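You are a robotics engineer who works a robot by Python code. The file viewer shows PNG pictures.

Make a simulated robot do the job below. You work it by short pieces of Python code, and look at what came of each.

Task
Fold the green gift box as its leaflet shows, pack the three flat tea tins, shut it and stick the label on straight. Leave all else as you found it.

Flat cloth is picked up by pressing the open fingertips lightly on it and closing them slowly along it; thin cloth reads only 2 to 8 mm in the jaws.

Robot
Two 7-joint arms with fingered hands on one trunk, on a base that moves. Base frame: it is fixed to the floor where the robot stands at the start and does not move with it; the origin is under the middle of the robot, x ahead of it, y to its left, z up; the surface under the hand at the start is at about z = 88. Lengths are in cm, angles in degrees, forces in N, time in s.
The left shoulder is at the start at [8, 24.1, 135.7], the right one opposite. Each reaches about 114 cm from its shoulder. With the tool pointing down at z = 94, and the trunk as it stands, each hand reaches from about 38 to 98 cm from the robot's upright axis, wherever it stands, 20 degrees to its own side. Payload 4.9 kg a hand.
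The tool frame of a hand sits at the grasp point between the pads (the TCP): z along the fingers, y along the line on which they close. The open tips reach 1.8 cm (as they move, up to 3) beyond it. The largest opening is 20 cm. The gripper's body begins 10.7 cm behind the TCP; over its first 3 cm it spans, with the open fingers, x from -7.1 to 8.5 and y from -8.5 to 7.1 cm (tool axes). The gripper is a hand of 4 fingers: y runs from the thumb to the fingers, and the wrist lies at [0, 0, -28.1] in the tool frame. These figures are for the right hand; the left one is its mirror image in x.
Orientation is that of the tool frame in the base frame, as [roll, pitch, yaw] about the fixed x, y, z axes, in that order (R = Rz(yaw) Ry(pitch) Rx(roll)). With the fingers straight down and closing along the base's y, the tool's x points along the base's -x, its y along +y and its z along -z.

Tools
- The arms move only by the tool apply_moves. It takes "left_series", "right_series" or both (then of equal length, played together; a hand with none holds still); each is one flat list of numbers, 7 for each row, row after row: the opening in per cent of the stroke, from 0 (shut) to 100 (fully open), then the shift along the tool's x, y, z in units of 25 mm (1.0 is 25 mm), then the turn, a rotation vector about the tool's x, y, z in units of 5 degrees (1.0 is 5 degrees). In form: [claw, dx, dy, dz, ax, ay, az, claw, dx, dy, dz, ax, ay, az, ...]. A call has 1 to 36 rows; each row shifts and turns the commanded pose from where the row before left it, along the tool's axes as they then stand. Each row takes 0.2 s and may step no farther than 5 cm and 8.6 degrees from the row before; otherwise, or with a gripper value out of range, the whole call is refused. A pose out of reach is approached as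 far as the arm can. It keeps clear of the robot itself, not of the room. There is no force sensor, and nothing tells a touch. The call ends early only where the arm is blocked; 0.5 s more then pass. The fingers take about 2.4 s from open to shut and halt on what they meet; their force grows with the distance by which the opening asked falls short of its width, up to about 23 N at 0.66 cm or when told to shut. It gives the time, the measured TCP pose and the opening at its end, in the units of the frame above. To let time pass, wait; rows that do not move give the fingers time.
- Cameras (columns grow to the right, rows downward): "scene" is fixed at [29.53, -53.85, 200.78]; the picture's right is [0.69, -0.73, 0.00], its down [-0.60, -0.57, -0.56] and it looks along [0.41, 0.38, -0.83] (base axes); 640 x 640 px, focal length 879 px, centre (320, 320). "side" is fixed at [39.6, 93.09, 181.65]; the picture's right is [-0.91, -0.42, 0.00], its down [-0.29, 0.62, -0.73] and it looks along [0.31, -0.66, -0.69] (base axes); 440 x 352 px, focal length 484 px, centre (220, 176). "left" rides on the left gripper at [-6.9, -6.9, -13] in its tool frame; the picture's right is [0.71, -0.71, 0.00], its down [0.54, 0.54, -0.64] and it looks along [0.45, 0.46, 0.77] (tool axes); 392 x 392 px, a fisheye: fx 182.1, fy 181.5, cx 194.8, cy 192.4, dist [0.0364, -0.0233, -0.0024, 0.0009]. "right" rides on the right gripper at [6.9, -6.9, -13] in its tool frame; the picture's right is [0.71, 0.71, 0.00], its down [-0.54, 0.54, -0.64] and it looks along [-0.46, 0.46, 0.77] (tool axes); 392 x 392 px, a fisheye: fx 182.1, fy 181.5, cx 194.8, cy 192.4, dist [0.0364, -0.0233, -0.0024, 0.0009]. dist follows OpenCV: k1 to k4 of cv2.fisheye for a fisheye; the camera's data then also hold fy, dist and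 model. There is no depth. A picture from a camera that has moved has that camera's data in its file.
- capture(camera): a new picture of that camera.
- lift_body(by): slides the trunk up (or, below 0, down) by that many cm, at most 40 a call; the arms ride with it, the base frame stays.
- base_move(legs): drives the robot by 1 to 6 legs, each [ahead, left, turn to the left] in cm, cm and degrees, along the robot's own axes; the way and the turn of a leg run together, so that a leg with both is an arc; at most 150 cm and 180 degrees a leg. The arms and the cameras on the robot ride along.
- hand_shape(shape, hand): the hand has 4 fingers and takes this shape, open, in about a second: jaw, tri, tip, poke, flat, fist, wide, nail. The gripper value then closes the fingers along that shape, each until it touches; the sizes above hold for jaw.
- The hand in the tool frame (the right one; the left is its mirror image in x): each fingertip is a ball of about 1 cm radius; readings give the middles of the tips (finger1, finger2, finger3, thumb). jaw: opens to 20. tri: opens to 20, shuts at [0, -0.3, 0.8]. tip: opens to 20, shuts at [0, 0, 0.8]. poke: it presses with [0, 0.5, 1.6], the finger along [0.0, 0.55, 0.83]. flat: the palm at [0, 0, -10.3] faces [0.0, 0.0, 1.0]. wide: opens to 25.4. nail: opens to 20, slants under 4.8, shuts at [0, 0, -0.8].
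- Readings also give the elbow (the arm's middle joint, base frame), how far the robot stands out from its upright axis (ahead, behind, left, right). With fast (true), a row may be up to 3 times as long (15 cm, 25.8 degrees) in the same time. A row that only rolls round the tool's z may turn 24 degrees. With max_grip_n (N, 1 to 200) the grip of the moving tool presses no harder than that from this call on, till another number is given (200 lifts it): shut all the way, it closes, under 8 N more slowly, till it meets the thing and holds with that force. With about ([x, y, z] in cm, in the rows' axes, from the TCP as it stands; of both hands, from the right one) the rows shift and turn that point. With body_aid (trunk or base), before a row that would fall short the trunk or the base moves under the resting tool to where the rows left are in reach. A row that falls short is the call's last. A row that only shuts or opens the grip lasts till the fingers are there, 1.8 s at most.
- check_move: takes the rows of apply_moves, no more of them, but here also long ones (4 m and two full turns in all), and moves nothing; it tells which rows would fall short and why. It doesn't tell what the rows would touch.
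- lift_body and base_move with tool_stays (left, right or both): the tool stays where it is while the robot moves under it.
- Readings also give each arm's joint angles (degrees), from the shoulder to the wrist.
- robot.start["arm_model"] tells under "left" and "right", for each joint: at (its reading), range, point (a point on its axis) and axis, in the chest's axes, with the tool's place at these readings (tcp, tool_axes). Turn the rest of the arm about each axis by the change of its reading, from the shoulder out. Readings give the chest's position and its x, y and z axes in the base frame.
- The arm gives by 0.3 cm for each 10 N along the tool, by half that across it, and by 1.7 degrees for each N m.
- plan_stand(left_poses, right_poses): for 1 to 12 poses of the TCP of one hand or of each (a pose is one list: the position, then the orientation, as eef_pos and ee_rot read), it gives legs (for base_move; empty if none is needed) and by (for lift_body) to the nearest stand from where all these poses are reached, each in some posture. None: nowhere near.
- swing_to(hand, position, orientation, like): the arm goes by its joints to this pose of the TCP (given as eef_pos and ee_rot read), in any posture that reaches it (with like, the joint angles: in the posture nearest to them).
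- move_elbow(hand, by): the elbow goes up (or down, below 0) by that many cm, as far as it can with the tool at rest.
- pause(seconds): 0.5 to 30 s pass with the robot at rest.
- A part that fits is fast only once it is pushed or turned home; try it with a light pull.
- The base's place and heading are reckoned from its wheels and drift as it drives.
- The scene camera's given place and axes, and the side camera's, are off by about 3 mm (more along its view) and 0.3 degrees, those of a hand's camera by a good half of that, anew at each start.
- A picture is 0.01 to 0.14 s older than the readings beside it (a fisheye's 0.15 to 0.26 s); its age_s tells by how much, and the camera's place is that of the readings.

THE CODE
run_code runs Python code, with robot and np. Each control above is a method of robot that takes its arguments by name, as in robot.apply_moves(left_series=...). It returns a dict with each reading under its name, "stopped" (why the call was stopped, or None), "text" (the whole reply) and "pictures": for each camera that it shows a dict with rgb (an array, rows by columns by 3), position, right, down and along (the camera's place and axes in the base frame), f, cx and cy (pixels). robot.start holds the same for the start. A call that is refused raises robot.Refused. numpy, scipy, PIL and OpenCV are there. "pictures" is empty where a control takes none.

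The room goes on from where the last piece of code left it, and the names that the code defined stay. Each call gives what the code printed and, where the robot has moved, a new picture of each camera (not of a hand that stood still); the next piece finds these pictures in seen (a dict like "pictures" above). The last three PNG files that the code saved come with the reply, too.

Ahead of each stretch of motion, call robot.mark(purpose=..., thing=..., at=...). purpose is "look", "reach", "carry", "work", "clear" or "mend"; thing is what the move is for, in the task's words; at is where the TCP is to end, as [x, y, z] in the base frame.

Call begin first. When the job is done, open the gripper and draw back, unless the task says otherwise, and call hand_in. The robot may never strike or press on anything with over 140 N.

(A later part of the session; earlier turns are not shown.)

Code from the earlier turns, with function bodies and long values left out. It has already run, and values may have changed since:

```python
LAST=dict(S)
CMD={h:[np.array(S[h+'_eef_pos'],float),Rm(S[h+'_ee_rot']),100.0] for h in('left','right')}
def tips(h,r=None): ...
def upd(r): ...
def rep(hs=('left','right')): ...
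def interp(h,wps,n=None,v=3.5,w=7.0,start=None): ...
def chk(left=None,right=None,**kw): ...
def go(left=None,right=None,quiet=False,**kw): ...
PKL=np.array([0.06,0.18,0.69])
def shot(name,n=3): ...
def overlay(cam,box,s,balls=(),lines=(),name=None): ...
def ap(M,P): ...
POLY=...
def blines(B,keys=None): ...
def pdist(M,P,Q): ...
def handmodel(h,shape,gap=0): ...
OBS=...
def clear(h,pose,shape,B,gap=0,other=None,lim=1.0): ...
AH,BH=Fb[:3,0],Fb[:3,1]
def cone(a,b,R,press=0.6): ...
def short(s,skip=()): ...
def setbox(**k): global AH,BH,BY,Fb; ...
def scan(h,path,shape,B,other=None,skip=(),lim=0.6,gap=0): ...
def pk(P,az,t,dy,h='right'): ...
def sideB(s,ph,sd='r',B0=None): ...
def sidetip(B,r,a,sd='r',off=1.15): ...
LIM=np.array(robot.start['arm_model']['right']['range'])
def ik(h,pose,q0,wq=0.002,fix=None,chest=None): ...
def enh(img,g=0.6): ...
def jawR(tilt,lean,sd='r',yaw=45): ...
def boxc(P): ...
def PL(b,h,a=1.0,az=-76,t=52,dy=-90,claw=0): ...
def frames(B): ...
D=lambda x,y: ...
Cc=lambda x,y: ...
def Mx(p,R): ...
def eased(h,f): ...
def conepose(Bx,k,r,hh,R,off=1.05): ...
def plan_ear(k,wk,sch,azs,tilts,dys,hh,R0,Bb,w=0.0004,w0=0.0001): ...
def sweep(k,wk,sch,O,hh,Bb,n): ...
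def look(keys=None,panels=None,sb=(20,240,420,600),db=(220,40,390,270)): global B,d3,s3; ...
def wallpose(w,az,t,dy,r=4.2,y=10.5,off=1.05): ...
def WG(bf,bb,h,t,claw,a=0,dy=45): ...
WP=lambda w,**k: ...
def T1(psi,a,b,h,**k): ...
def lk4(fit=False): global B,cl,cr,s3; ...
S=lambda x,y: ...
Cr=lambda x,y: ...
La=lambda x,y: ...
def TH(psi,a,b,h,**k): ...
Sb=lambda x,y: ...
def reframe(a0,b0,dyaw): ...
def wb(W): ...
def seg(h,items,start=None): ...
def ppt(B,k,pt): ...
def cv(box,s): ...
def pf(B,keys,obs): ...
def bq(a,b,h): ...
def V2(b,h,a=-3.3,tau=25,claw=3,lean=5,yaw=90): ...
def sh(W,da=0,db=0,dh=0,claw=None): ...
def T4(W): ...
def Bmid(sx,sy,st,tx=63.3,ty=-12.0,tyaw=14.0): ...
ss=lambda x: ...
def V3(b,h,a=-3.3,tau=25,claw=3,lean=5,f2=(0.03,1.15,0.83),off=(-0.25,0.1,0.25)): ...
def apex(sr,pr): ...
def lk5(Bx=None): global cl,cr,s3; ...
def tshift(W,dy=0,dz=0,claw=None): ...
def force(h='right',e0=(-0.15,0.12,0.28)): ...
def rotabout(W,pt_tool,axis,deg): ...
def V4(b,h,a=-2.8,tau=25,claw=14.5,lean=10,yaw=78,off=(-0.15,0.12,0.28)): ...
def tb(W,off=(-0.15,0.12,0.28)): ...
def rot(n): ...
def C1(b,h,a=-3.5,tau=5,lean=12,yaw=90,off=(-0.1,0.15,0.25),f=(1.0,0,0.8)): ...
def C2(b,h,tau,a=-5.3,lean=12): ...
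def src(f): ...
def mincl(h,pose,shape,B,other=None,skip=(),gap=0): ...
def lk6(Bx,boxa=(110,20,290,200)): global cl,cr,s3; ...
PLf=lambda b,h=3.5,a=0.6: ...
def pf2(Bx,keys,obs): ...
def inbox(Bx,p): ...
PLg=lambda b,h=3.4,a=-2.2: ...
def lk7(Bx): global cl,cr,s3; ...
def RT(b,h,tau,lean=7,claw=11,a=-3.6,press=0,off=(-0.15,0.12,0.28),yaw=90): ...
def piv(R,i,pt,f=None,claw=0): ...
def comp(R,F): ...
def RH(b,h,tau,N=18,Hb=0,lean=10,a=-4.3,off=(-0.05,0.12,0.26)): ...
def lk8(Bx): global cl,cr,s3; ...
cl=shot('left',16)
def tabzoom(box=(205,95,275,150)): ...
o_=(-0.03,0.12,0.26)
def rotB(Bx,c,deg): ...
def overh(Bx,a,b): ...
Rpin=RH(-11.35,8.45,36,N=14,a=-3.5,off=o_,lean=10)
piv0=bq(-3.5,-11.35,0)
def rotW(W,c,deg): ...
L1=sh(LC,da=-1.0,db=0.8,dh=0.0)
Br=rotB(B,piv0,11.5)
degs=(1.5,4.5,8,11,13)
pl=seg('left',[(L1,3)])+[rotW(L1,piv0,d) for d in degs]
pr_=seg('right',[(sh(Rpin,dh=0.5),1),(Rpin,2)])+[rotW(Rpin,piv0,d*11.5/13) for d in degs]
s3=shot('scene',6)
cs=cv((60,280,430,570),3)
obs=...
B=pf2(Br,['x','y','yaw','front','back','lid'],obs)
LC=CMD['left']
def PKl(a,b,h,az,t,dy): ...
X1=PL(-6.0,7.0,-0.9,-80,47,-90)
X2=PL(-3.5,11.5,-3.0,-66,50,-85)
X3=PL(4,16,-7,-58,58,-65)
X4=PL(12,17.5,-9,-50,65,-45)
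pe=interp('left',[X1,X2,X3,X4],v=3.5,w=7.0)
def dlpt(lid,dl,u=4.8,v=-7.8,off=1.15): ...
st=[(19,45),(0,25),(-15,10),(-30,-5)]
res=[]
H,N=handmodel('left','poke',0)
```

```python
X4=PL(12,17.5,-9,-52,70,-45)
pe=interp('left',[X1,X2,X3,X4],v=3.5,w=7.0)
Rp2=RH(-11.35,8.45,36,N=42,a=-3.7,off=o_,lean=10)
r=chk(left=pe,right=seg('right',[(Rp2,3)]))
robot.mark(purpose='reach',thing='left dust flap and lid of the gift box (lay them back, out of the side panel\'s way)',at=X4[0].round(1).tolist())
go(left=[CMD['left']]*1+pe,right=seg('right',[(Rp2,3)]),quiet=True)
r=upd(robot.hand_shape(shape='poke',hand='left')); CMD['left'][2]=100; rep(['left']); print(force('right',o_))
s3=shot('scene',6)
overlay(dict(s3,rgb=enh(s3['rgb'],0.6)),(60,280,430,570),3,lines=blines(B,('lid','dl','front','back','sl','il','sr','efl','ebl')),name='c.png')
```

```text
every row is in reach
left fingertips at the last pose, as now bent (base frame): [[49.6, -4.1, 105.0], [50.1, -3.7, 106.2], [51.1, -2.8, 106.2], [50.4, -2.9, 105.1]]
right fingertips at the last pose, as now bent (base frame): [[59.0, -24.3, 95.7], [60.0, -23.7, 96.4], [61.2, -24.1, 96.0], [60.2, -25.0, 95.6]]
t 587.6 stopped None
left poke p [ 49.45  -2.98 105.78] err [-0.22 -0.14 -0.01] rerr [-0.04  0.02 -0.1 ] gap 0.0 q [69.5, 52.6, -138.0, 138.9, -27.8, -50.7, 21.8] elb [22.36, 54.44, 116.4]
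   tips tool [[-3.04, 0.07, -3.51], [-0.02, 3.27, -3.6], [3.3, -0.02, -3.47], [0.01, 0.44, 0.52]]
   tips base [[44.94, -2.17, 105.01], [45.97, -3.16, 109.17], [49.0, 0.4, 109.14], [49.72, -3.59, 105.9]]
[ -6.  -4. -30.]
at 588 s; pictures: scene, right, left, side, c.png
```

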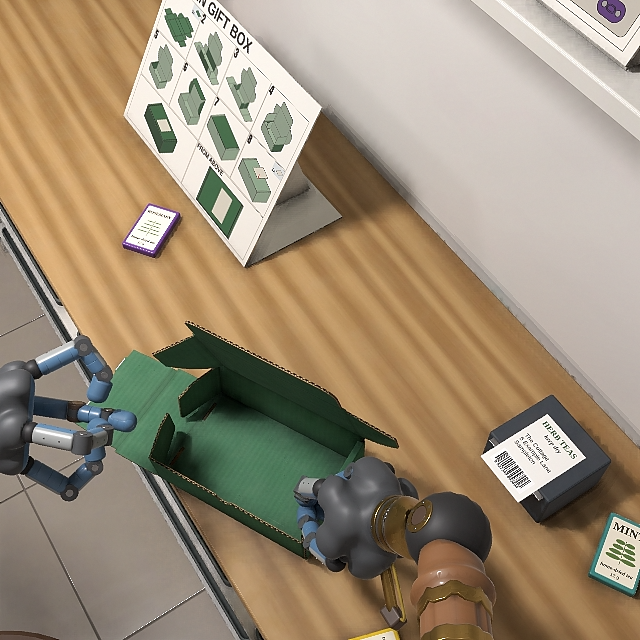

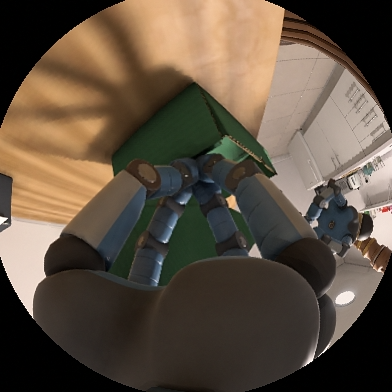

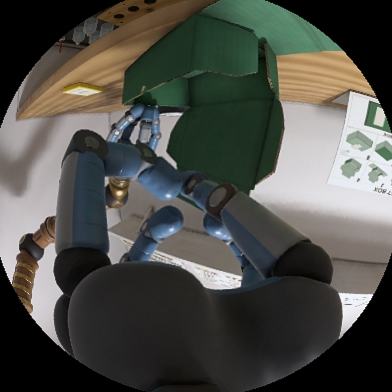

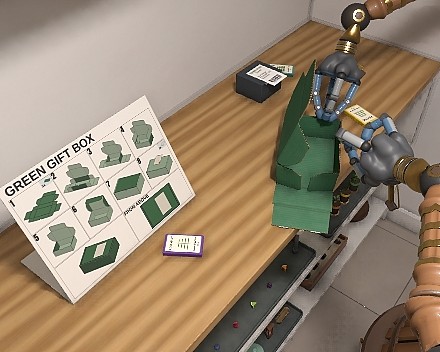

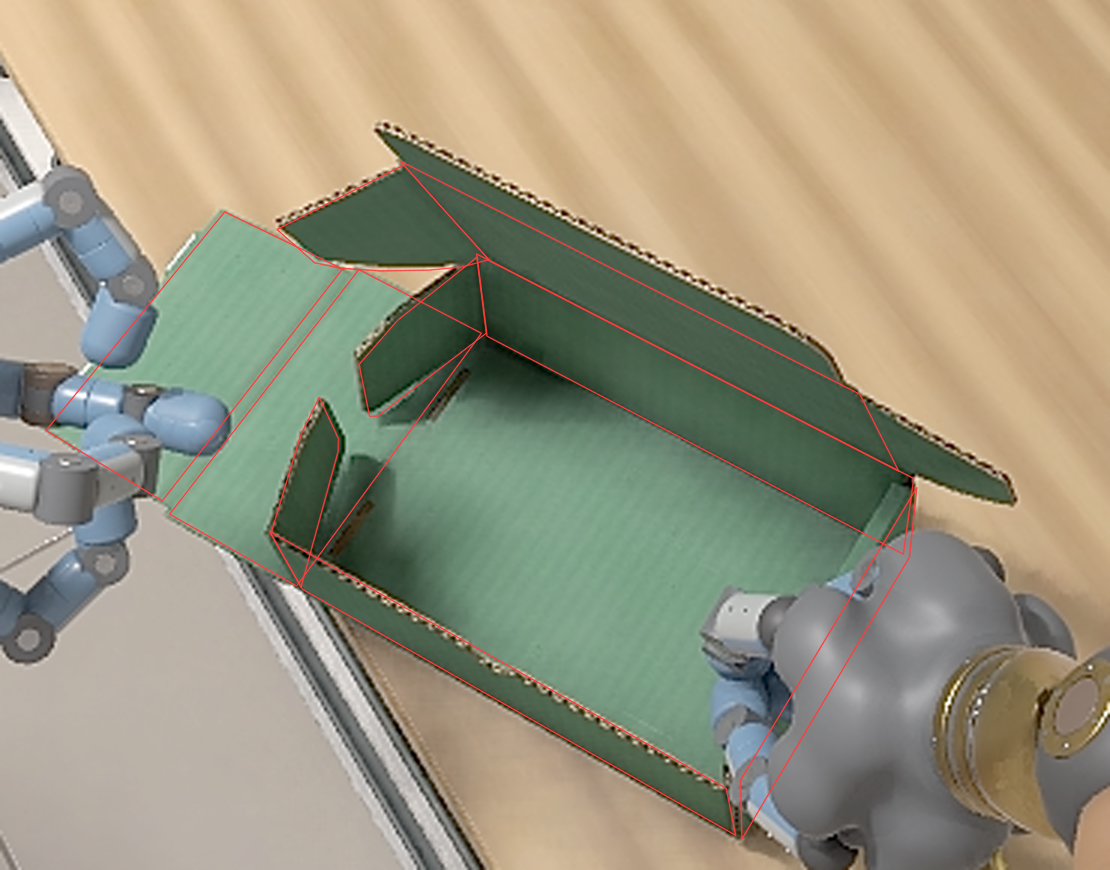

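```python
ORI=(-52,72,-45)
wps=[pk(dlpt(19,45,off=3.0),*ORI,'left')]+[pk(dlpt(l,d),*ORI,'left') for l,d in st]
pl=interp('left',wps,v=2.6); print(len(pl))
r=chk(left=pl)
robot.mark(purpose='work',thing='left dust flap and lid of the gift box (lay them back)',at=pl[-1][0].round(1).tolist())
go(left=pl,right=seg('right',[(sh(Rp2,dh=-0.25),2)])); print(force('right',o_))
s3=shot('scene',6); sd=shot('side',6)
Bt=dict(B,lid=-30,dl=-5)
overlay(dict(s3,rgb=enh(s3['rgb'],0.6)),(60,230,480,570),3,lines=blines(Bt,('lid','dl','front','back','sl','il','sr','tuck')),name='c.png')
overlay(dict(sd,rgb=enh(sd['rgb'],0.6)),(220,40,400,250),5,lines=blines(Bt,('lid','dl','front','back','sl','il','sr','tuck')),name='b.png')
```

```text
11
every row is in reach
left fingertips at the last pose, as now bent (base frame): [[63.9, 5.7, 101.5], [64.8, 4.8, 105.8], [67.8, 8.3, 105.8], [68.6, 4.2, 102.7]]
t 590.8 stopped None
left poke p [ 68.53   4.79 102.48] err [ 0.03 -0.12  0.06] rerr [ 0.04 -0.02 -0.07] gap 0.0 q [64.8, 59.2, -121.1, 116.3, -20.7, -25.8, 30.0] elb [27.2, 56.35, 120.88]
   tips tool [[-3.39, -0.03, -3.88], [-0.02, 3.44, -3.9], [3.43, 0.05, -3.79], [0.07, -0.07, 0.86]]
   tips base [[63.58, 5.72, 101.38], [64.69, 4.74, 105.98], [67.81, 8.43, 105.99], [69.23, 4.35, 102.21]]
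right jaw p [ 60.33 -25.17  97.09] err [0.1  0.15 1.09] rerr [ 0.6   0.04 -0.26] gap 0.0 q [67.7, 79.8, -115.3, 101.3, 112.7, -48.7, -88.5] elb [28.24, -63.17, 136.11]
   tips tool [[1.04, 0.5, 1.01], [-0.15, 1.17, 0.89], [-1.19, 0.31, 0.96], [0.0, -0.15, 0.5]]
   tips base [[59.2, -24.4, 96.4], [60.15, -23.7, 97.1], [61.39, -24.08, 96.72], [60.37, -24.98, 96.61]]
[-12. -12. -38.]
at 591 s; pictures: scene, left, side, c.png, b.png
```

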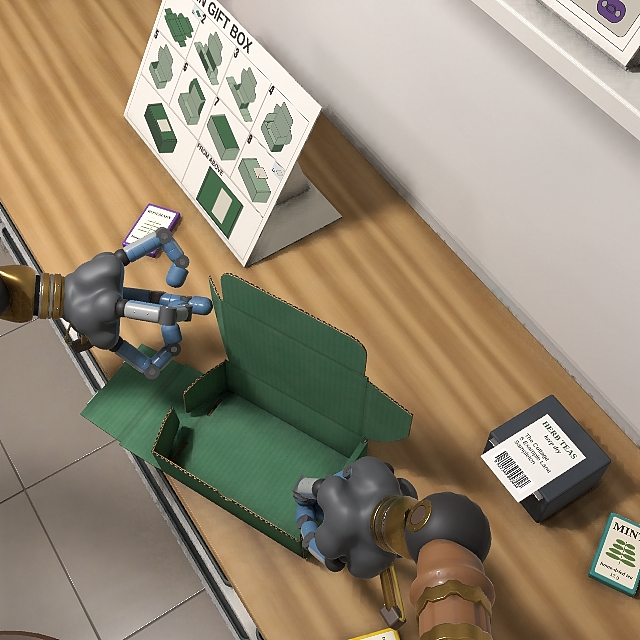

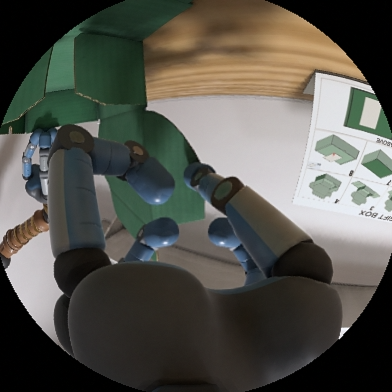

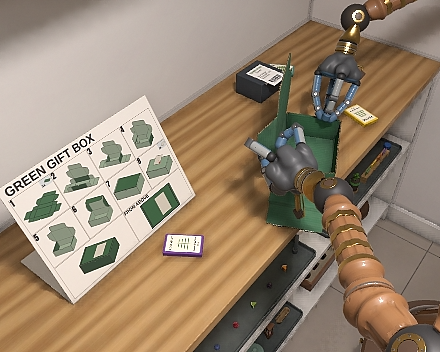

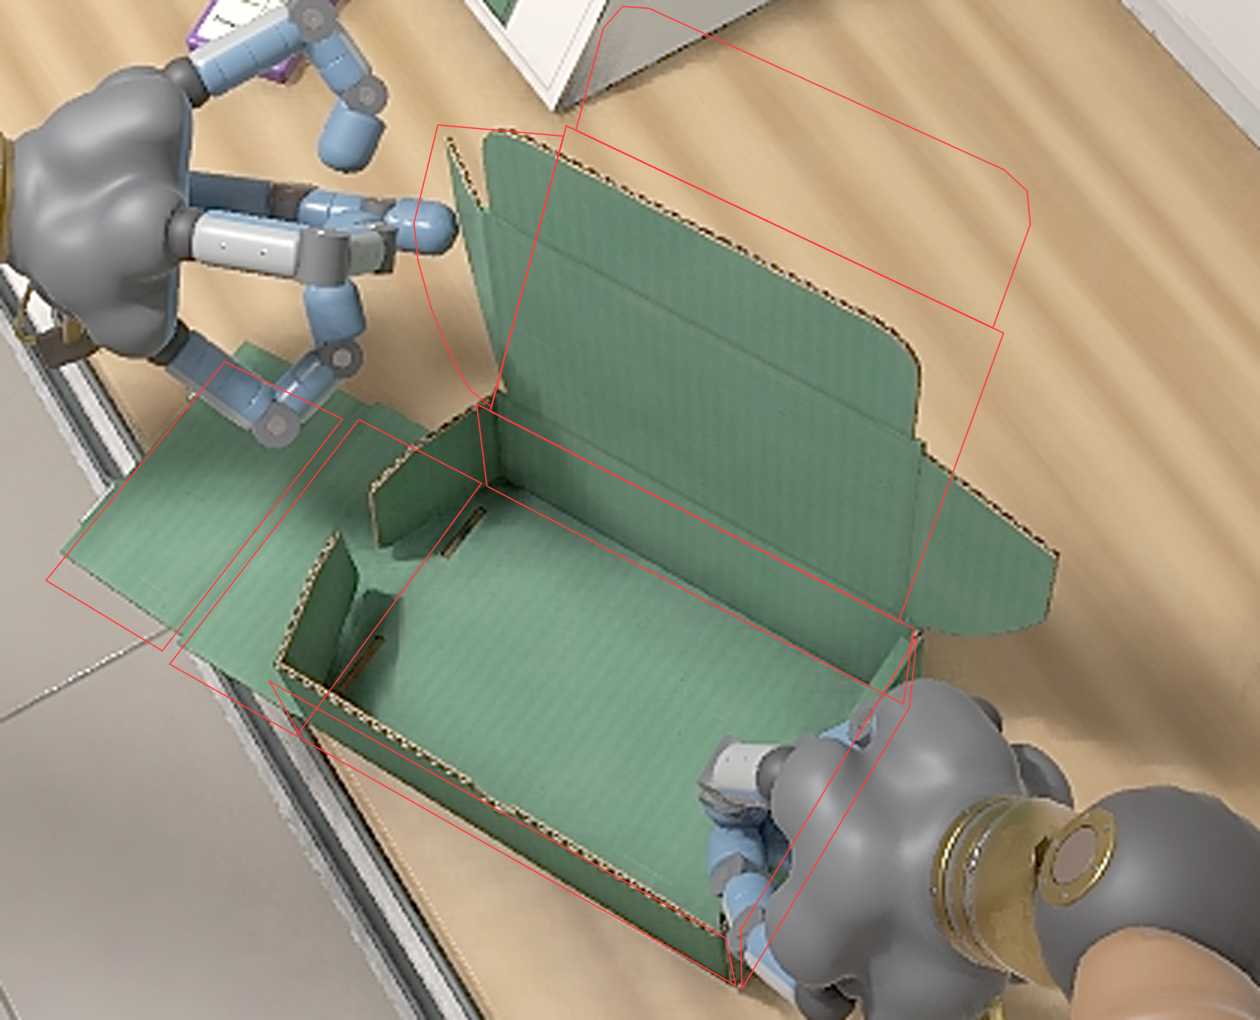

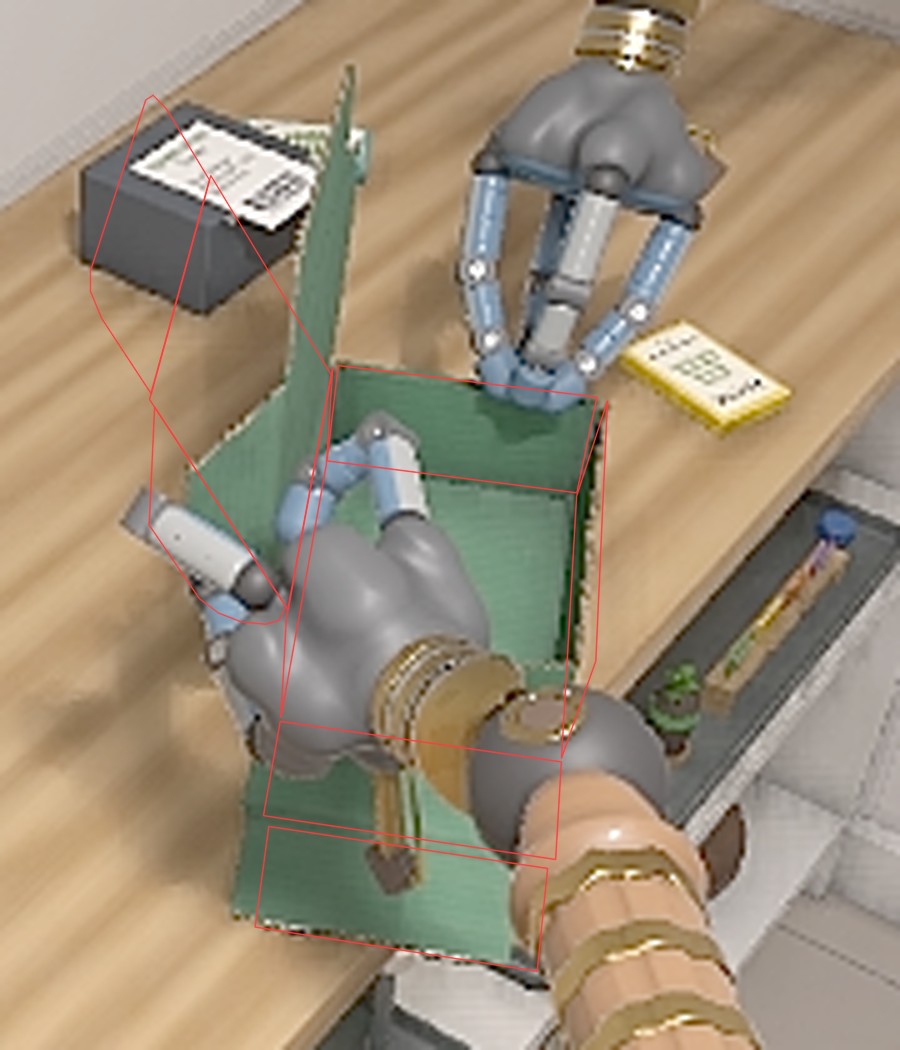

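```python
cs=cv((60,230,480,570),3)
obs=[(s3,'il',(7.08,7.1),'F',cs(62,552)),(s3,'il',(7.08,7.1),'B',cs(245,343)),(s3,'front',(7.35,11.55),'L',cs(279,663)),(s3,'back',(7.33,11.55),'L',cs(494,395)),(s3,'back',(7.33,11.55),'R',cs(921,632)),(s3,'sr',(0,7.68),'F',cs(741,989)),(s3,'lid',(15.07,10.8),'R',cs(920,440)),(s3,'dl',(6.4,-12.05),None,cs(448,138))]
B=pf2(dict(B,lid=-8,dl=-50),['x','y','yaw','front','back','lid','dl'],obs)
setbox(x=B['x'],y=B['y'],yaw=B['yaw'])
print([overh(B,-7.4,b) for b in (11.9,18,21,24,27)])
for yaw in (45,135):
  for a,b,tau,lean in [(0.5,-2.5,12,-6),(0.8,-2.5,12,-8),(0.5,-2.5,5,-8),(0,-2.5,12,-12)]:
    W=cone(a,b,jawR(tau,lean,'r',yaw),press=0.0)
    out=[]
    for lid in (0,-5,-10,-15,-20):
        o=mincl('right',W,'jaw',dict(B,lid=lid,dl=-15)); out.append(round(min(o['lid'],o['tuck'],o['dr']),1))
    print(yaw,(a,b,tau,lean),'cam',boxc(W[0]+W[1]@np.array([6.9,-6.9,-13])).round(1),out,{k:round(float(v),1) for k,v in o.items() if v<1.5 and k not in('lid','tuck','dr')})
```

```text
{'x': 61.86, 'y': -13.48, 'yaw': 11.28, 'front': 85.36, 'back': 88.25, 'lid': -0.34, 'dl': -38.33} [[0.0, 1.2], [0.6, 0.2], [-0.4, -0.3], [-0.5, -0.4], [-0.2, -0.2], [-0.7, -1.5], [3.1, 0.8], [0.0, 0.1]]
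[np.float64(0.0), np.float64(2.5), np.float64(3.7), np.float64(5.0), np.float64(6.2)]
45 (0.5, -2.5, 12, -6) cam [-7.8 -5.4 16. ] [np.float64(-1.4), np.float64(-0.7), np.float64(-0.2), np.float64(0.4), np.float64(0.8)] {}
45 (0.8, -2.5, 12, -8) cam [-7.  -5.4 16.3] [np.float64(-2.2), np.float64(-1.5), np.float64(-0.9), np.float64(-0.4), np.float64(0.1)] {}
45 (0.5, -2.5, 5, -8) cam [-7.2 -3.7 16.4] [np.float64(-2.0), np.float64(-1.2), np.float64(-0.6), np.float64(-0.1), np.float64(0.4)] {}
45 (0, -2.5, 12, -12) cam [-6.7 -5.4 16.8] [np.float64(-2.7), np.float64(-1.7), np.float64(-1.0), np.float64(-0.5), np.float64(-0.1)] {}
135 (0.5, -2.5, 12, -6) cam [  1.7 -14.9  12.9] [np.float64(-1.4), np.float64(-0.7), np.float64(-0.2), np.float64(0.4), np.float64(0.8)] {}
135 (0.8, -2.5, 12, -8) cam [  2.4 -14.9  12.9] [np.float64(-2.2), np.float64(-1.5), np.float64(-0.9), np.float64(-0.4), np.float64(0.1)] {}
135 (0.5, -2.5, 5, -8) cam [  2.3 -13.4  14.2] [np.float64(-2.0), np.float64(-1.2), np.float64(-0.6), np.float64(-0.1), np.float64(0.4)] {}
135 (0, -2.5, 12, -12) cam [  2.4 -14.9  12.8] [np.float64(-2.7), np.float64(-1.7), np.float64(-1.0), np.float64(-0.5), np.float64(-0.1)] {}
at 591 s; pictures: none, as the robot has not moved
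```

```python
B0=dict(B,lid=12,dl=-10,pr=90,ir=90,sr=90,efl=70,ebl=74); BL=dict(B0,lid=-15)
Fth=np.array([0.0,-0.55,0.85])
Rup=RH(-11.0,10.3,33,N=0,a=-3.5,off=o_,lean=11)
def CN(a,b,h,tau,lean,yaw): R=jawR(tau,lean,'r',yaw); return [bq(a,b,h)-R@np.array([0,0,.9]),R,0]
Pin1=cone(-0.3,-2.5,jawR(12,15,'r',45),press=0.85); Pin2=cone(0.0,-2.5,jawR(12,-10,'r',45),press=0.85)
pr1=interp('right',[Rup,CN(-2,-6.5,10.5,22,14,68),CN(-0.6,-3.2,5.5,14,15,48),Pin1],v=3.0); pr2=interp('right',[Pin2],start=Pin1,w=6)
print(len(pr1),len(pr2)); scan('right',pr1,'jaw',B0,lim=0.5,skip=('tip/base','tip/table','tip/pr','tip/sr','tip/ir','tip/efr')); print('--'); scan('right',pr2,'jaw',dict(B0,lid=-20),lim=0.5,skip=('tip/base','tip/table'))
ORI2=(-57,67,-45)
pl1=interp('left',[PKl(3,17.5,13.3,*ORI),PKl(-9,22,7.5,-55,69,-45),PKl(-11.3,23,0.5,*ORI2),PKl(-9.5,23,-1.8,*ORI2),PKl(-6.2,23,-1.8,*ORI2)],v=3.2); print(len(pl1))
scan('left',pl1,'poke',B0,lim=0.6)
S=[(0,0,11,-6.2,-57,67),(12,0,11,-5.8,-57,67),(30,3,11.3,-4.5,-60,68),(55,6,11.6,-3,-66,70),(78,10,12,-2,-72,72),(91,18,12.3,-1.5,-76,70),(91.5,45,12.6,-1.2,-78,62),(91.5,72,12.8,-1.2,-78,52)]
Bs=[sideB(s,ph,'l',BL) for s,ph,*_ in S]
Ws=[pk(sidetip(Bx,r_,a,'l'),az,t,-45,'left') for Bx,(s,ph,r_,a,az,t) in zip(Bs,S)]
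for Bx,W,s in zip(Bs,Ws,S): print(s[:2],boxc(W[0]+W[1]@PKL).round(1),short(clear('left',W,'poke',Bx,other=('right',Pin2,'jaw',0),lim=1.0),('th_tip/il',)),'| R:',short(clear('right',Pin2,'jaw',Bx,lim=1.0),('base','table','lid','tuck','/dr')))
r=chk(left=pl1,right=[CMD['right']]*3+pr1+pr2)
```

```text
12 6
--
5 [ 62.5 -16.1  89.6] body/lid:0.1
14
0 [ 67.1   4.9 102.4] th/dl:0.3 th_tip/dl:-0.2
1 [ 64.4   4.8 102.1] th_tip/dl:0.2
13 [50.9  8.4 86.4] th/il:0.2 th_tip/il:0.4
(0, 0) [-6.2 22.7 -1.2] th/il:-0.4 | R: 
(12, 0) [-5.8 22.7  1.1] f3_tip/il:0.6 th/il:0.1 | R: 
(30, 3) [-4.5 22.1  4.8] f2_tip/il:0.3 f3/il:0.9 f3_tip/il:0.4 | R: 
(55, 6) [-3.  19.1  9. ] f2/il:-0.0 f2_tip/il:-0.4 | R: 
(78, 10) [-2.  14.8 11.6]  | R: 
(91, 18) [-1.5 11.4 12.3]  | R: 
(91.5, 45) [-1.2  9.  11.8]  | R: 
(91.5, 72) [-1.2  7.1 10.3] f1/efl:0.9 f1/sl:0.7 f1/pl:0.1 f1_tip/pl:0.9 f1/il:0.1 f1_tip/il:0.9 | R: 
left hand would fall short: row 9, 10, 11 (row 9: joint 3 at its end (1 is at the shoulder); short by 1.6 cm and 1.0 degrees; another posture of the arm reaches the last pose; with body_aid the robot looks for a place from which the rows are in reach)
left fingertips at the last pose, as now bent (base frame): [[45.8, 10.0, 85.8], [47.1, 8.7, 90.2], [50.6, 11.9, 90.2], [51.2, 8.0, 86.1]]
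right fingertips at the last pose, as now bent (base frame): [[61.8, -14.6, 89.1], [63.1, -14.8, 88.9], [63.4, -16.1, 88.6], [62.2, -15.9, 89.3]]
at 591 s; pictures: scene, side
```

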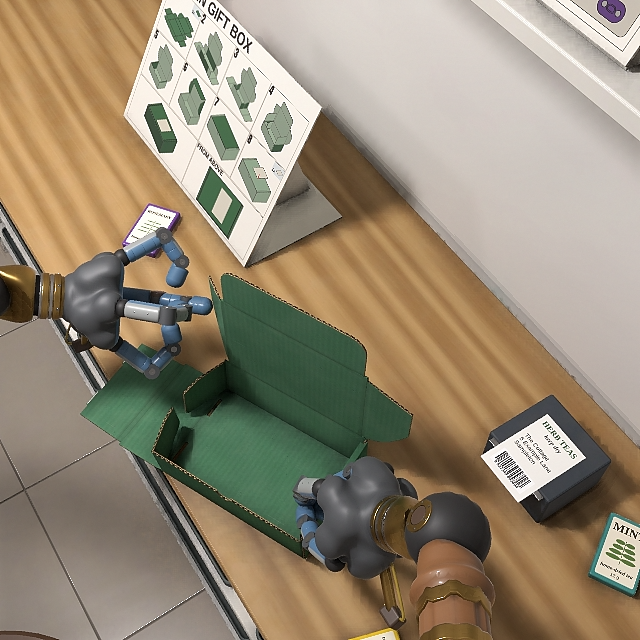

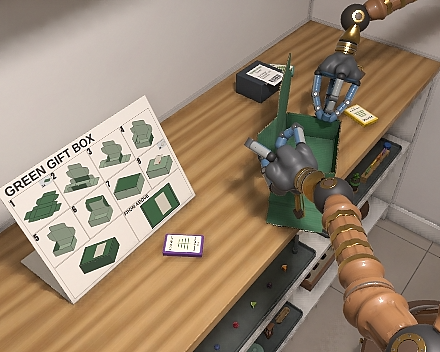

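```python
q0=np.array(LAST['left_joint angles'],float); print(LIM.T)
def pokecl(W,Bx,skipk=('il',),other=None):
    H,N=handmodel('left','poke',0); Q=W[0]+H[:,:3]@W[1].T; F=frames(Bx); m=9;kk=None
    ds={k:pdist(F[k],POLY[k],Q) for k in POLY}; ds.update({k:f(Q) for k,f in OBS.items()})
    for k,d in ds.items():
        d=d-H[:,3]
        if k in skipk: d=np.where([n=='th_tip' for n in N],9,np.where([n=='th' for n in N],d+1.0,d))
        if d.min()<m: m=d.min(); kk=(k,N[int(d.argmin())])
    return round(float(m),1),kk
for r_ in (11,12.5,13.5):
  for az in (-55,-65,-75):
    for t in (60,70):
      for dy in (-45,-20):
        o=[pokecl(pk(sidetip(sideB(s,ph,'l',BL),r_,a,'l'),az,t,dy,'left'),sideB(s,ph,'l',BL)) for s,ph,a in ((0,0,-6.2),(12,0,-5.8),(30,3,-4.5),(55,6,-3))]
        W=PKl(-10,11.87+r_,0,az,t,dy); q,e=ik('left',W,q0)
        if min(x[0] for x in o)>0.4: print(r_,az,t,dy,o,q.round(0),round(e,2))
```

```text
[[-107.  -66. -147.    2. -164. -115. -172.]
 [ 107.  124.  147.  147.  164.  115.  172.]]
12.5 -55 60 -20 [(0.6, ('il', 'th')), (1.0, ('il', 'th')), (1.2, ('il', 'f2_tip')), (1.0, ('il', 'f2_tip'))] [  95.   53. -147.  123.   -5.  -21.   17.] 0.5
12.5 -55 70 -20 [(1.0, ('il', 'th')), (1.4, ('il', 'th')), (0.7, ('il', 'f2_tip')), (1.0, ('il', 'f2_tip'))] [ 101.   51. -147.  117.   27.   -6.  -19.] 1.88
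12.5 -65 60 -20 [(0.5, ('il', 'th')), (1.0, ('il', 'th')), (1.2, ('il', 'f2_tip')), (1.2, ('il', 'f2_tip'))] [  83.   61. -145.  120.  -18.  -13.   36.] 0.0
12.5 -65 70 -20 [(1.0, ('il', 'th')), (1.4, ('il', 'f3_tip')), (0.9, ('il', 'f2_tip')), (1.4, ('il', 'f2_tip'))] [ 107.   48. -146.  114.   96.  -13.  -95.] 0.02
12.5 -75 60 -20 [(0.5, ('il', 'th')), (0.8, ('il', 'f3')), (0.9, ('il', 'f3')), (1.4, ('il', 'f2_tip'))] [  76.   66. -143.  117.  -15.   -3.   36.] 0.0
12.5 -75 70 -45 [(0.8, ('il', 'th')), (1.3, ('il', 'th')), (0.5, ('il', 'f2_tip')), (0.8, ('il', 'f2'))] [  87.   57. -142.  110.  -28.   12.   14.] 0.0
12.5 -75 70 -20 [(1.0, ('il', 'th')), (0.8, ('il', 'f3')), (1.0, ('il', 'f2_tip')), (1.6, ('il', 'f2_tip'))] [  86.   58. -143.  110.  -17.   11.   29.] 0.0
13.5 -55 60 -45 [(0.6, ('il', 'th')), (1.0, ('il', 'th')), (1.3, ('il', 'f2_tip')), (1.2, ('il', 'f2_tip'))] [  97.   53. -147.  123.    1.  -19.  -15.] 0.51
13.5 -55 60 -20 [(0.7, ('il', 'th')), (1.1, ('il', 'th')), (1.8, ('il', 'th')), (1.4, ('il', 'f1_tip'))] [  97.   53. -147.  123.    1.  -19.   10.] 0.54
13.5 -55 70 -45 [(0.9, ('il', 'th')), (1.4, ('il', 'th')), (1.1, ('il', 'f2_tip')), (1.1, ('il', 'f2_tip'))] [ 103.   51. -147.  117.   49.   -6.  -67.] 1.82
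13.5 -55 70 -20 [(1.1, ('il', 'th')), (1.4, ('il', 'th')), (1.5, ('il', 'f2_tip')), (1.8, ('il', 'f1_tip'))] [ 103.   51. -147.  117.   51.   -6.  -43.] 1.86
13.5 -65 60 -45 [(0.6, ('il', 'th')), (1.1, ('il', 'th')), (1.3, ('il', 'f2_tip')), (1.5, ('il', 'f2_tip'))] [  81.   64. -146.  120.  -30.  -13.   25.] 0.0
13.5 -65 60 -20 [(0.7, ('il', 'th')), (1.2, ('il', 'th')), (1.9, ('il', 'f2_tip')), (2.0, ('il', 'f1_tip'))] [  84.   62. -145.  120.  -18.  -12.   36.] 0.0
13.5 -65 70 -45 [(1.0, ('il', 'th')), (1.4, ('il', 'th')), (1.2, ('il', 'f2_tip')), (1.5, ('il', 'f2_tip'))] [ 107.   49. -146.  114.  101.  -13. -124.] 0.03
13.5 -65 70 -20 [(1.1, ('il', 'th')), (1.5, ('il', 'th')), (1.7, ('il', 'f2_tip')), (2.3, ('il', 'f2_tip'))] [ 107.   49. -146.  114.  101.  -13.  -99.] 0.03
13.5 -75 60 -45 [(0.7, ('il', 'th')), (1.1, ('il', 'th')), (1.5, ('il', 'f2_tip')), (1.8, ('il', 'f2_tip'))] [  76.   67. -143.  116.  -28.   -2.   23.] 0.0
13.5 -75 60 -20 [(0.8, ('il', 'th')), (1.2, ('il', 'th')), (1.9, ('il', 'f3')), (2.4, ('il', 'f2_tip'))] [  77.   67. -143.  117.  -15.   -2.   35.] 0.0
13.5 -75 70 -45 [(1.0, ('il', 'th')), (1.4, ('il', 'th')), (1.5, ('il', 'f2_tip')), (1.8, ('il', 'f2'))] [ 107.   46. -139.  110.  105.  -29. -131.] 0.01
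13.5 -75 70 -20 [(1.1, ('il', 'th')), (1.6, ('il', 'th')), (2.0, ('il', 'f2_tip')), (2.6, ('il', 'f2_tip'))] [  87.   59. -143.  110.  -17.   12.   29.] 0.0
at 591 s; pictures: none, as the robot has not moved
```

```python
ORI2=(-70,62,-35)
pl1=interp('left',[PKl(3,17.8,13.3,-54,71,-45),PKl(-8,23.5,8,-64,66,-39),PKl(-10.2,24.8,1.0,*ORI2),PKl(-9.0,24.8,-2.1,*ORI2),PKl(-6.0,24.8,-2.1,*ORI2)],v=3.2); print(len(pl1))
scan('left',pl1,'poke',B0,lim=0.6)
S=[(0,0,13,-6.0,-70,62),(12,0,13,-5.7,-70,62),(30,3,13,-4.5,-71,63),(55,6,13,-3,-73,66),(78,10,13,-2,-76,70),(91,20,13,-1.5,-78,70),(91.5,45,13,-1.2,-80,60),(91.5,68,13.2,-1.2,-80,48)]
Bs=[sideB(s,ph,'l',BL) for s,ph,*_ in S]
Ws=[pk(sidetip(Bx,r_,a,'l'),az,t,-35,'left') for Bx,(s,ph,r_,a,az,t) in zip(Bs,S)]
for Bx,W,s in zip(Bs,Ws,S): print(s[:2],boxc(W[0]+W[1]@PKL).round(1),short(clear('left',W,'poke',Bx,other=('right',Pin2,'jaw',0),lim=1.0),('th_tip/il',)))
pl2=interp('left',Ws,start=pl1[-1],v=2.8); print(len(pl2))
r=chk(left=pl1+pl2)
```

```text
14
0 [ 67.1   4.9 102.4] th/dl:0.3 th_tip/dl:-0.2
1 [ 64.4   5.  102.1] th_tip/dl:0.2
12 [49.2 10.  86.2] th/il:0.6
13 [50.8 10.3 86.2] th/il:0.4
(0, 0) [-6.  24.7 -1.2] th/il:-0.5
(12, 0) [-5.7 24.7  1.5] th/il:0.0
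(30, 3) [-4.5 23.5  5.7] th/il:0.9
(55, 6) [-3.  19.8 10.3] 
(78, 10) [-2.  14.8 12.6] 
(91, 20) [-1.5 10.9 12.9] 
(91.5, 45) [-1.2  8.7 12.1] 
(91.5, 68) [-1.2  6.9 10.7] 
15
every row is in reach
left fingertips at the last pose, as now bent (base frame): [[54.9, -3.4, 100.3], [56.8, -6.1, 103.8], [61.1, -3.9, 103.2], [59.3, -6.8, 98.6]]
at 591 s; pictures: scene, side
```

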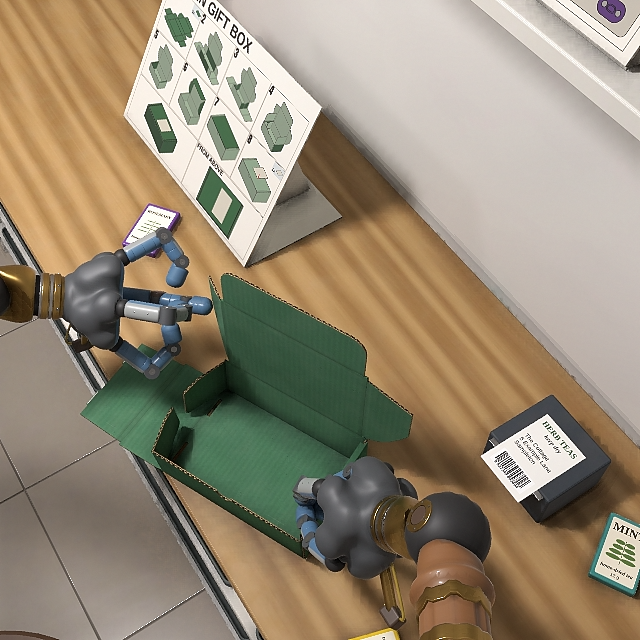

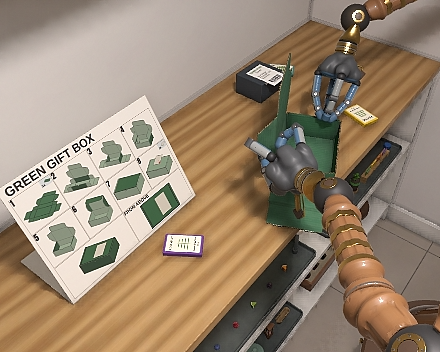

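```python
robot.mark(purpose='reach',thing='left side flap of the gift box',at=pl1[-1][0].round(1).tolist())
go(left=pl1,right=[CMD['right']]*3+pr1+pr2); print(force('right',(0,0.1,0.2)))
s3=shot('scene',6); sd=shot('side',6); cr=shot('right',4)
overlay(dict(s3,rgb=enh(s3['rgb'],0.6)),(40,230,460,570),3,lines=blines(BL,('lid','dl','front','back','sl','il','sr','tuck')),name='c.png')
overlay(dict(sd,rgb=enh(sd['rgb'],0.6)),(220,40,400,270),5,lines=blines(BL,('lid','dl','front','back','sl','il','sr','tuck')),name='b.png')
```

```text
t 595.6 stopped None
left poke p [50.51 10.3  86.14] err [-0.3   0.01 -0.02] rerr [ 0.15  0.16 -0.08] gap 0.0 q [79.0, 60.9, -141.4, 110.9, -24.3, -1.3, 27.7] elb [17.61, 60.31, 121.38]
   tips tool [[-3.39, -0.03, -3.88], [-0.02, 3.44, -3.9], [3.43, 0.05, -3.79], [0.01, -0.08, 0.8]]
   tips base [[45.9, 12.59, 86.24], [47.72, 11.08, 90.46], [51.65, 13.79, 89.7], [50.91, 9.75, 85.71]]
right jaw p [ 62.65 -15.78  90.48] err [0.11 0.31 0.91] rerr [ 0.06 -0.92 -0.26] gap 0.0 q [37.0, 84.5, -121.7, 91.1, 100.5, -57.2, -6.9] elb [45.62, -48.21, 139.55]
   tips tool [[0.98, 0.36, 1.08], [-0.07, 1.09, 0.86], [-1.05, 0.15, 0.97], [0.02, -0.32, 0.69]]
   tips base [[61.87, -14.76, 89.7], [63.17, -14.78, 89.67], [63.39, -16.07, 89.28], [62.32, -15.91, 89.81]]
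[ -6. -17. -26.]
at 596 s; pictures: scene, right, left, side, c.png, b.png
```

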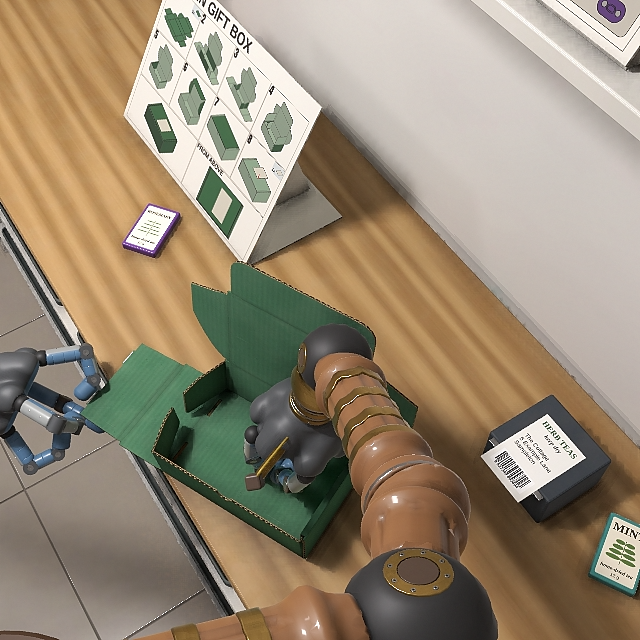

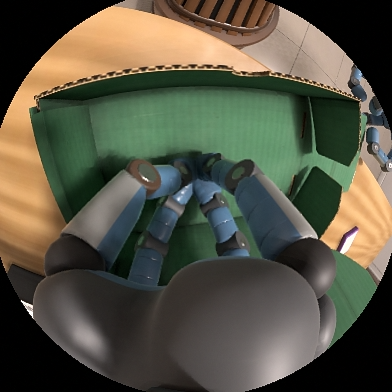

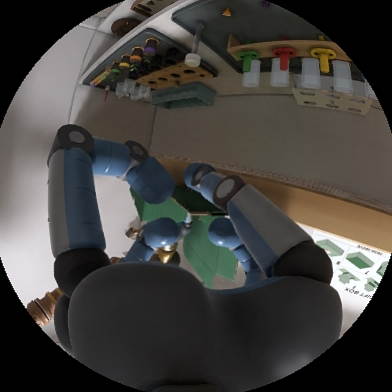

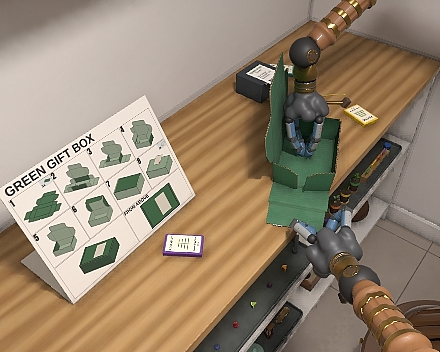

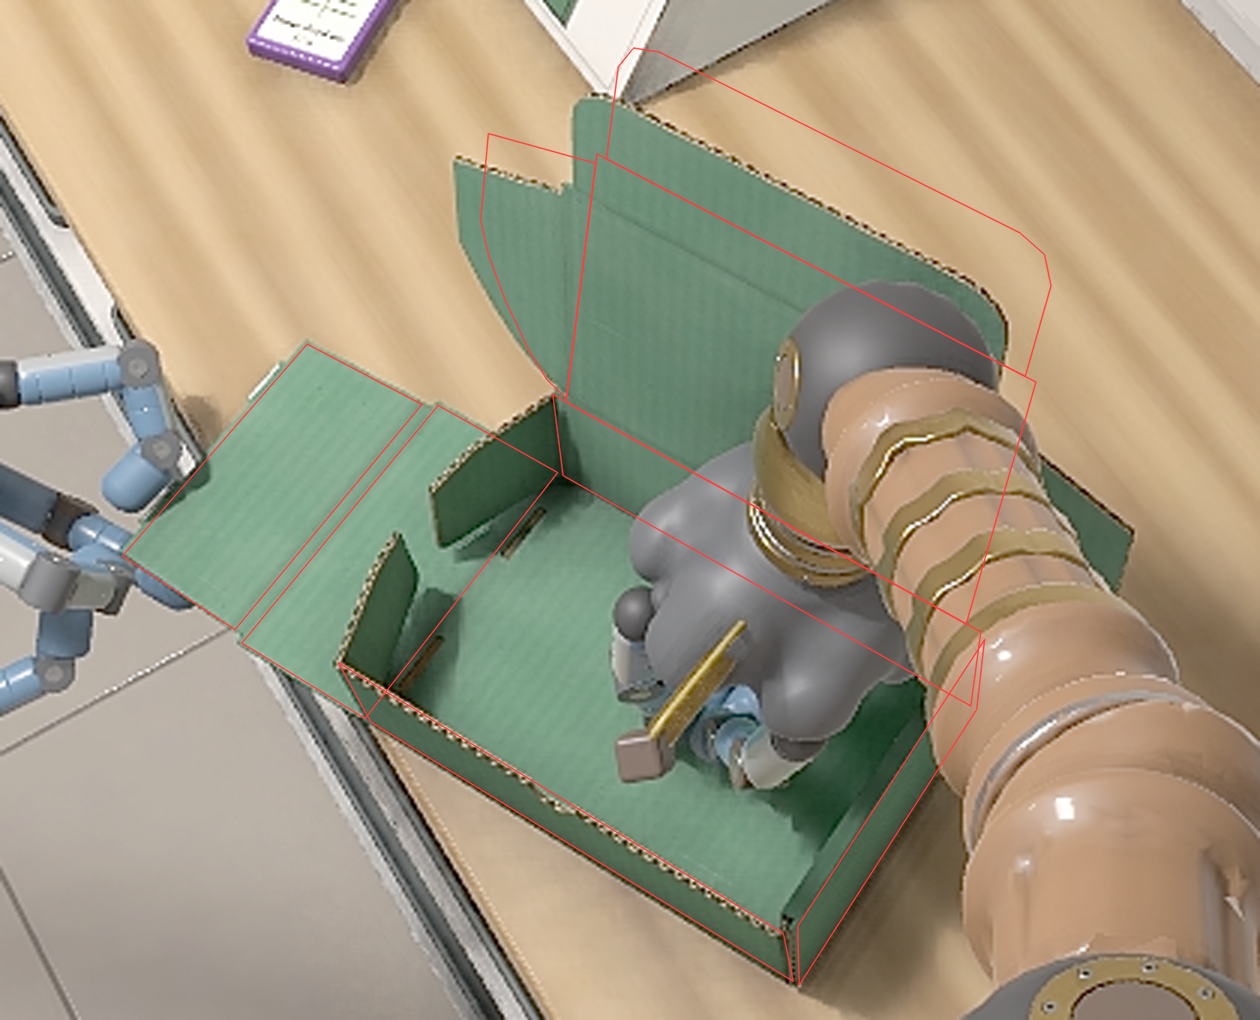

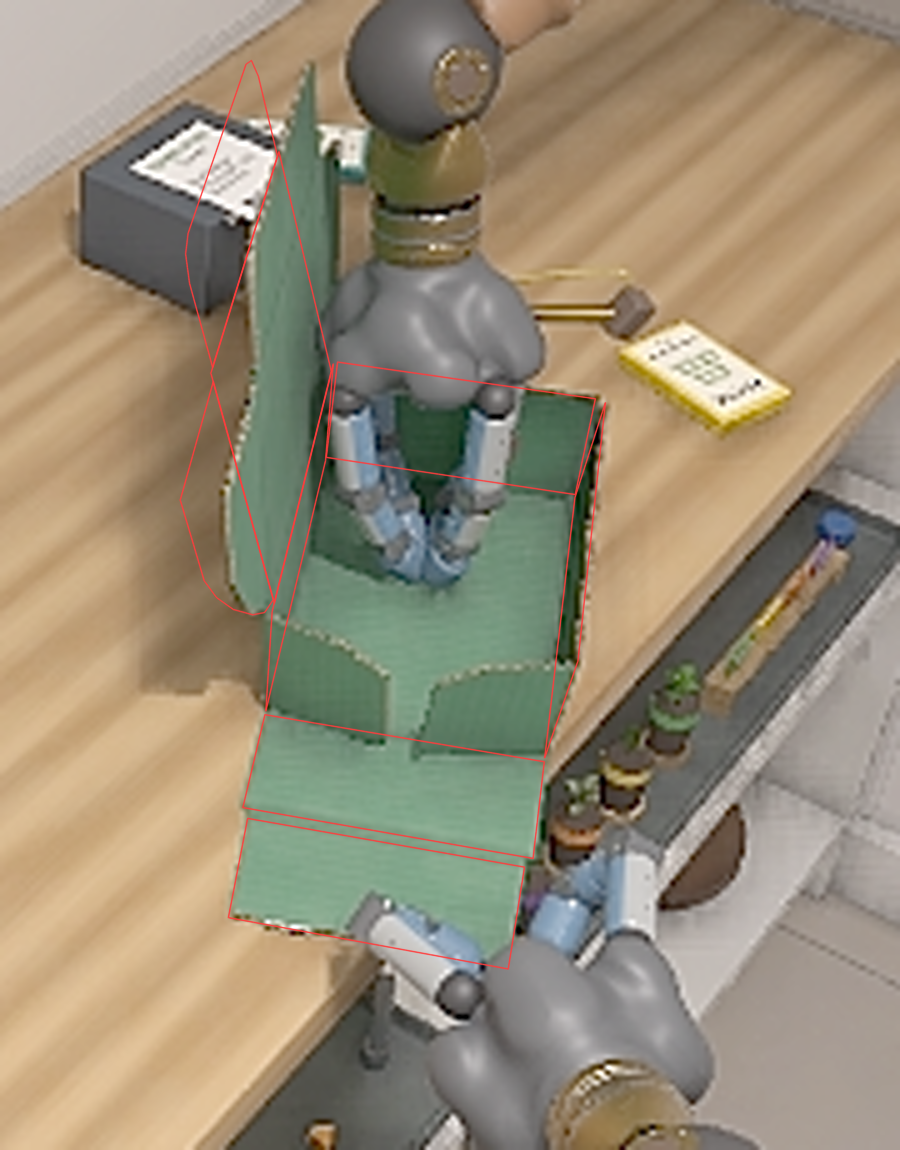

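```python
BL=dict(BL,lid=-7)
Ws2=[sh(w,da=0.4) for w in Ws]
pl2=interp('left',Ws2,v=2.6)
robot.mark(purpose='work',thing='left side wall of the gift box',at=pl2[-1][0].round(1).tolist())
go(left=pl2); print(force('right',(0,0.1,0.2)))
def lkL(Bx):
    global s3,sd,cr,cl
    s3=shot('scene',6); sd=shot('side',4); cr=shot('right',5)
    print('L',[boxc(p).round(2).tolist() for p in tips('left')])
    ks=('front','back','sl','pl','il','efl','ebl')
    overlay(dict(s3,rgb=enh(s3['rgb'],0.55)),(110,320,290,500),6,lines=blines(Bx,ks),name='c.png')
    overlay(dict(cr,rgb=enh(cr['rgb'],0.5)),(240,60,392,250),6,lines=blines(Bx,ks),name='a.png')
lkL(sideB(91.5,68,'l',BL))
```

```text
t 599.4 stopped None
left poke p [59.34 -6.2  99.18] err [-0.2   0.03  0.04] rerr [0.   0.13 0.22] gap 0.0 q [31.9, 91.8, -131.6, 116.2, 2.4, -17.5, 47.0] elb [47.87, 44.95, 144.42]
   tips tool [[-3.39, -0.03, -3.88], [-0.02, 3.44, -3.9], [3.43, 0.05, -3.79], [0.01, -0.08, 0.8]]
   tips base [[55.24, -3.3, 100.32], [57.13, -5.98, 103.88], [61.4, -3.81, 103.2], [59.59, -6.7, 98.6]]
[ -6. -15. -25.]
L [[-4.51, 11.28, 12.22], [-3.18, 8.28, 15.78], [1.44, 9.57, 15.1], [-0.9, 7.1, 10.5]]
at 599 s; pictures: scene, left, side, c.png, a.png
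```

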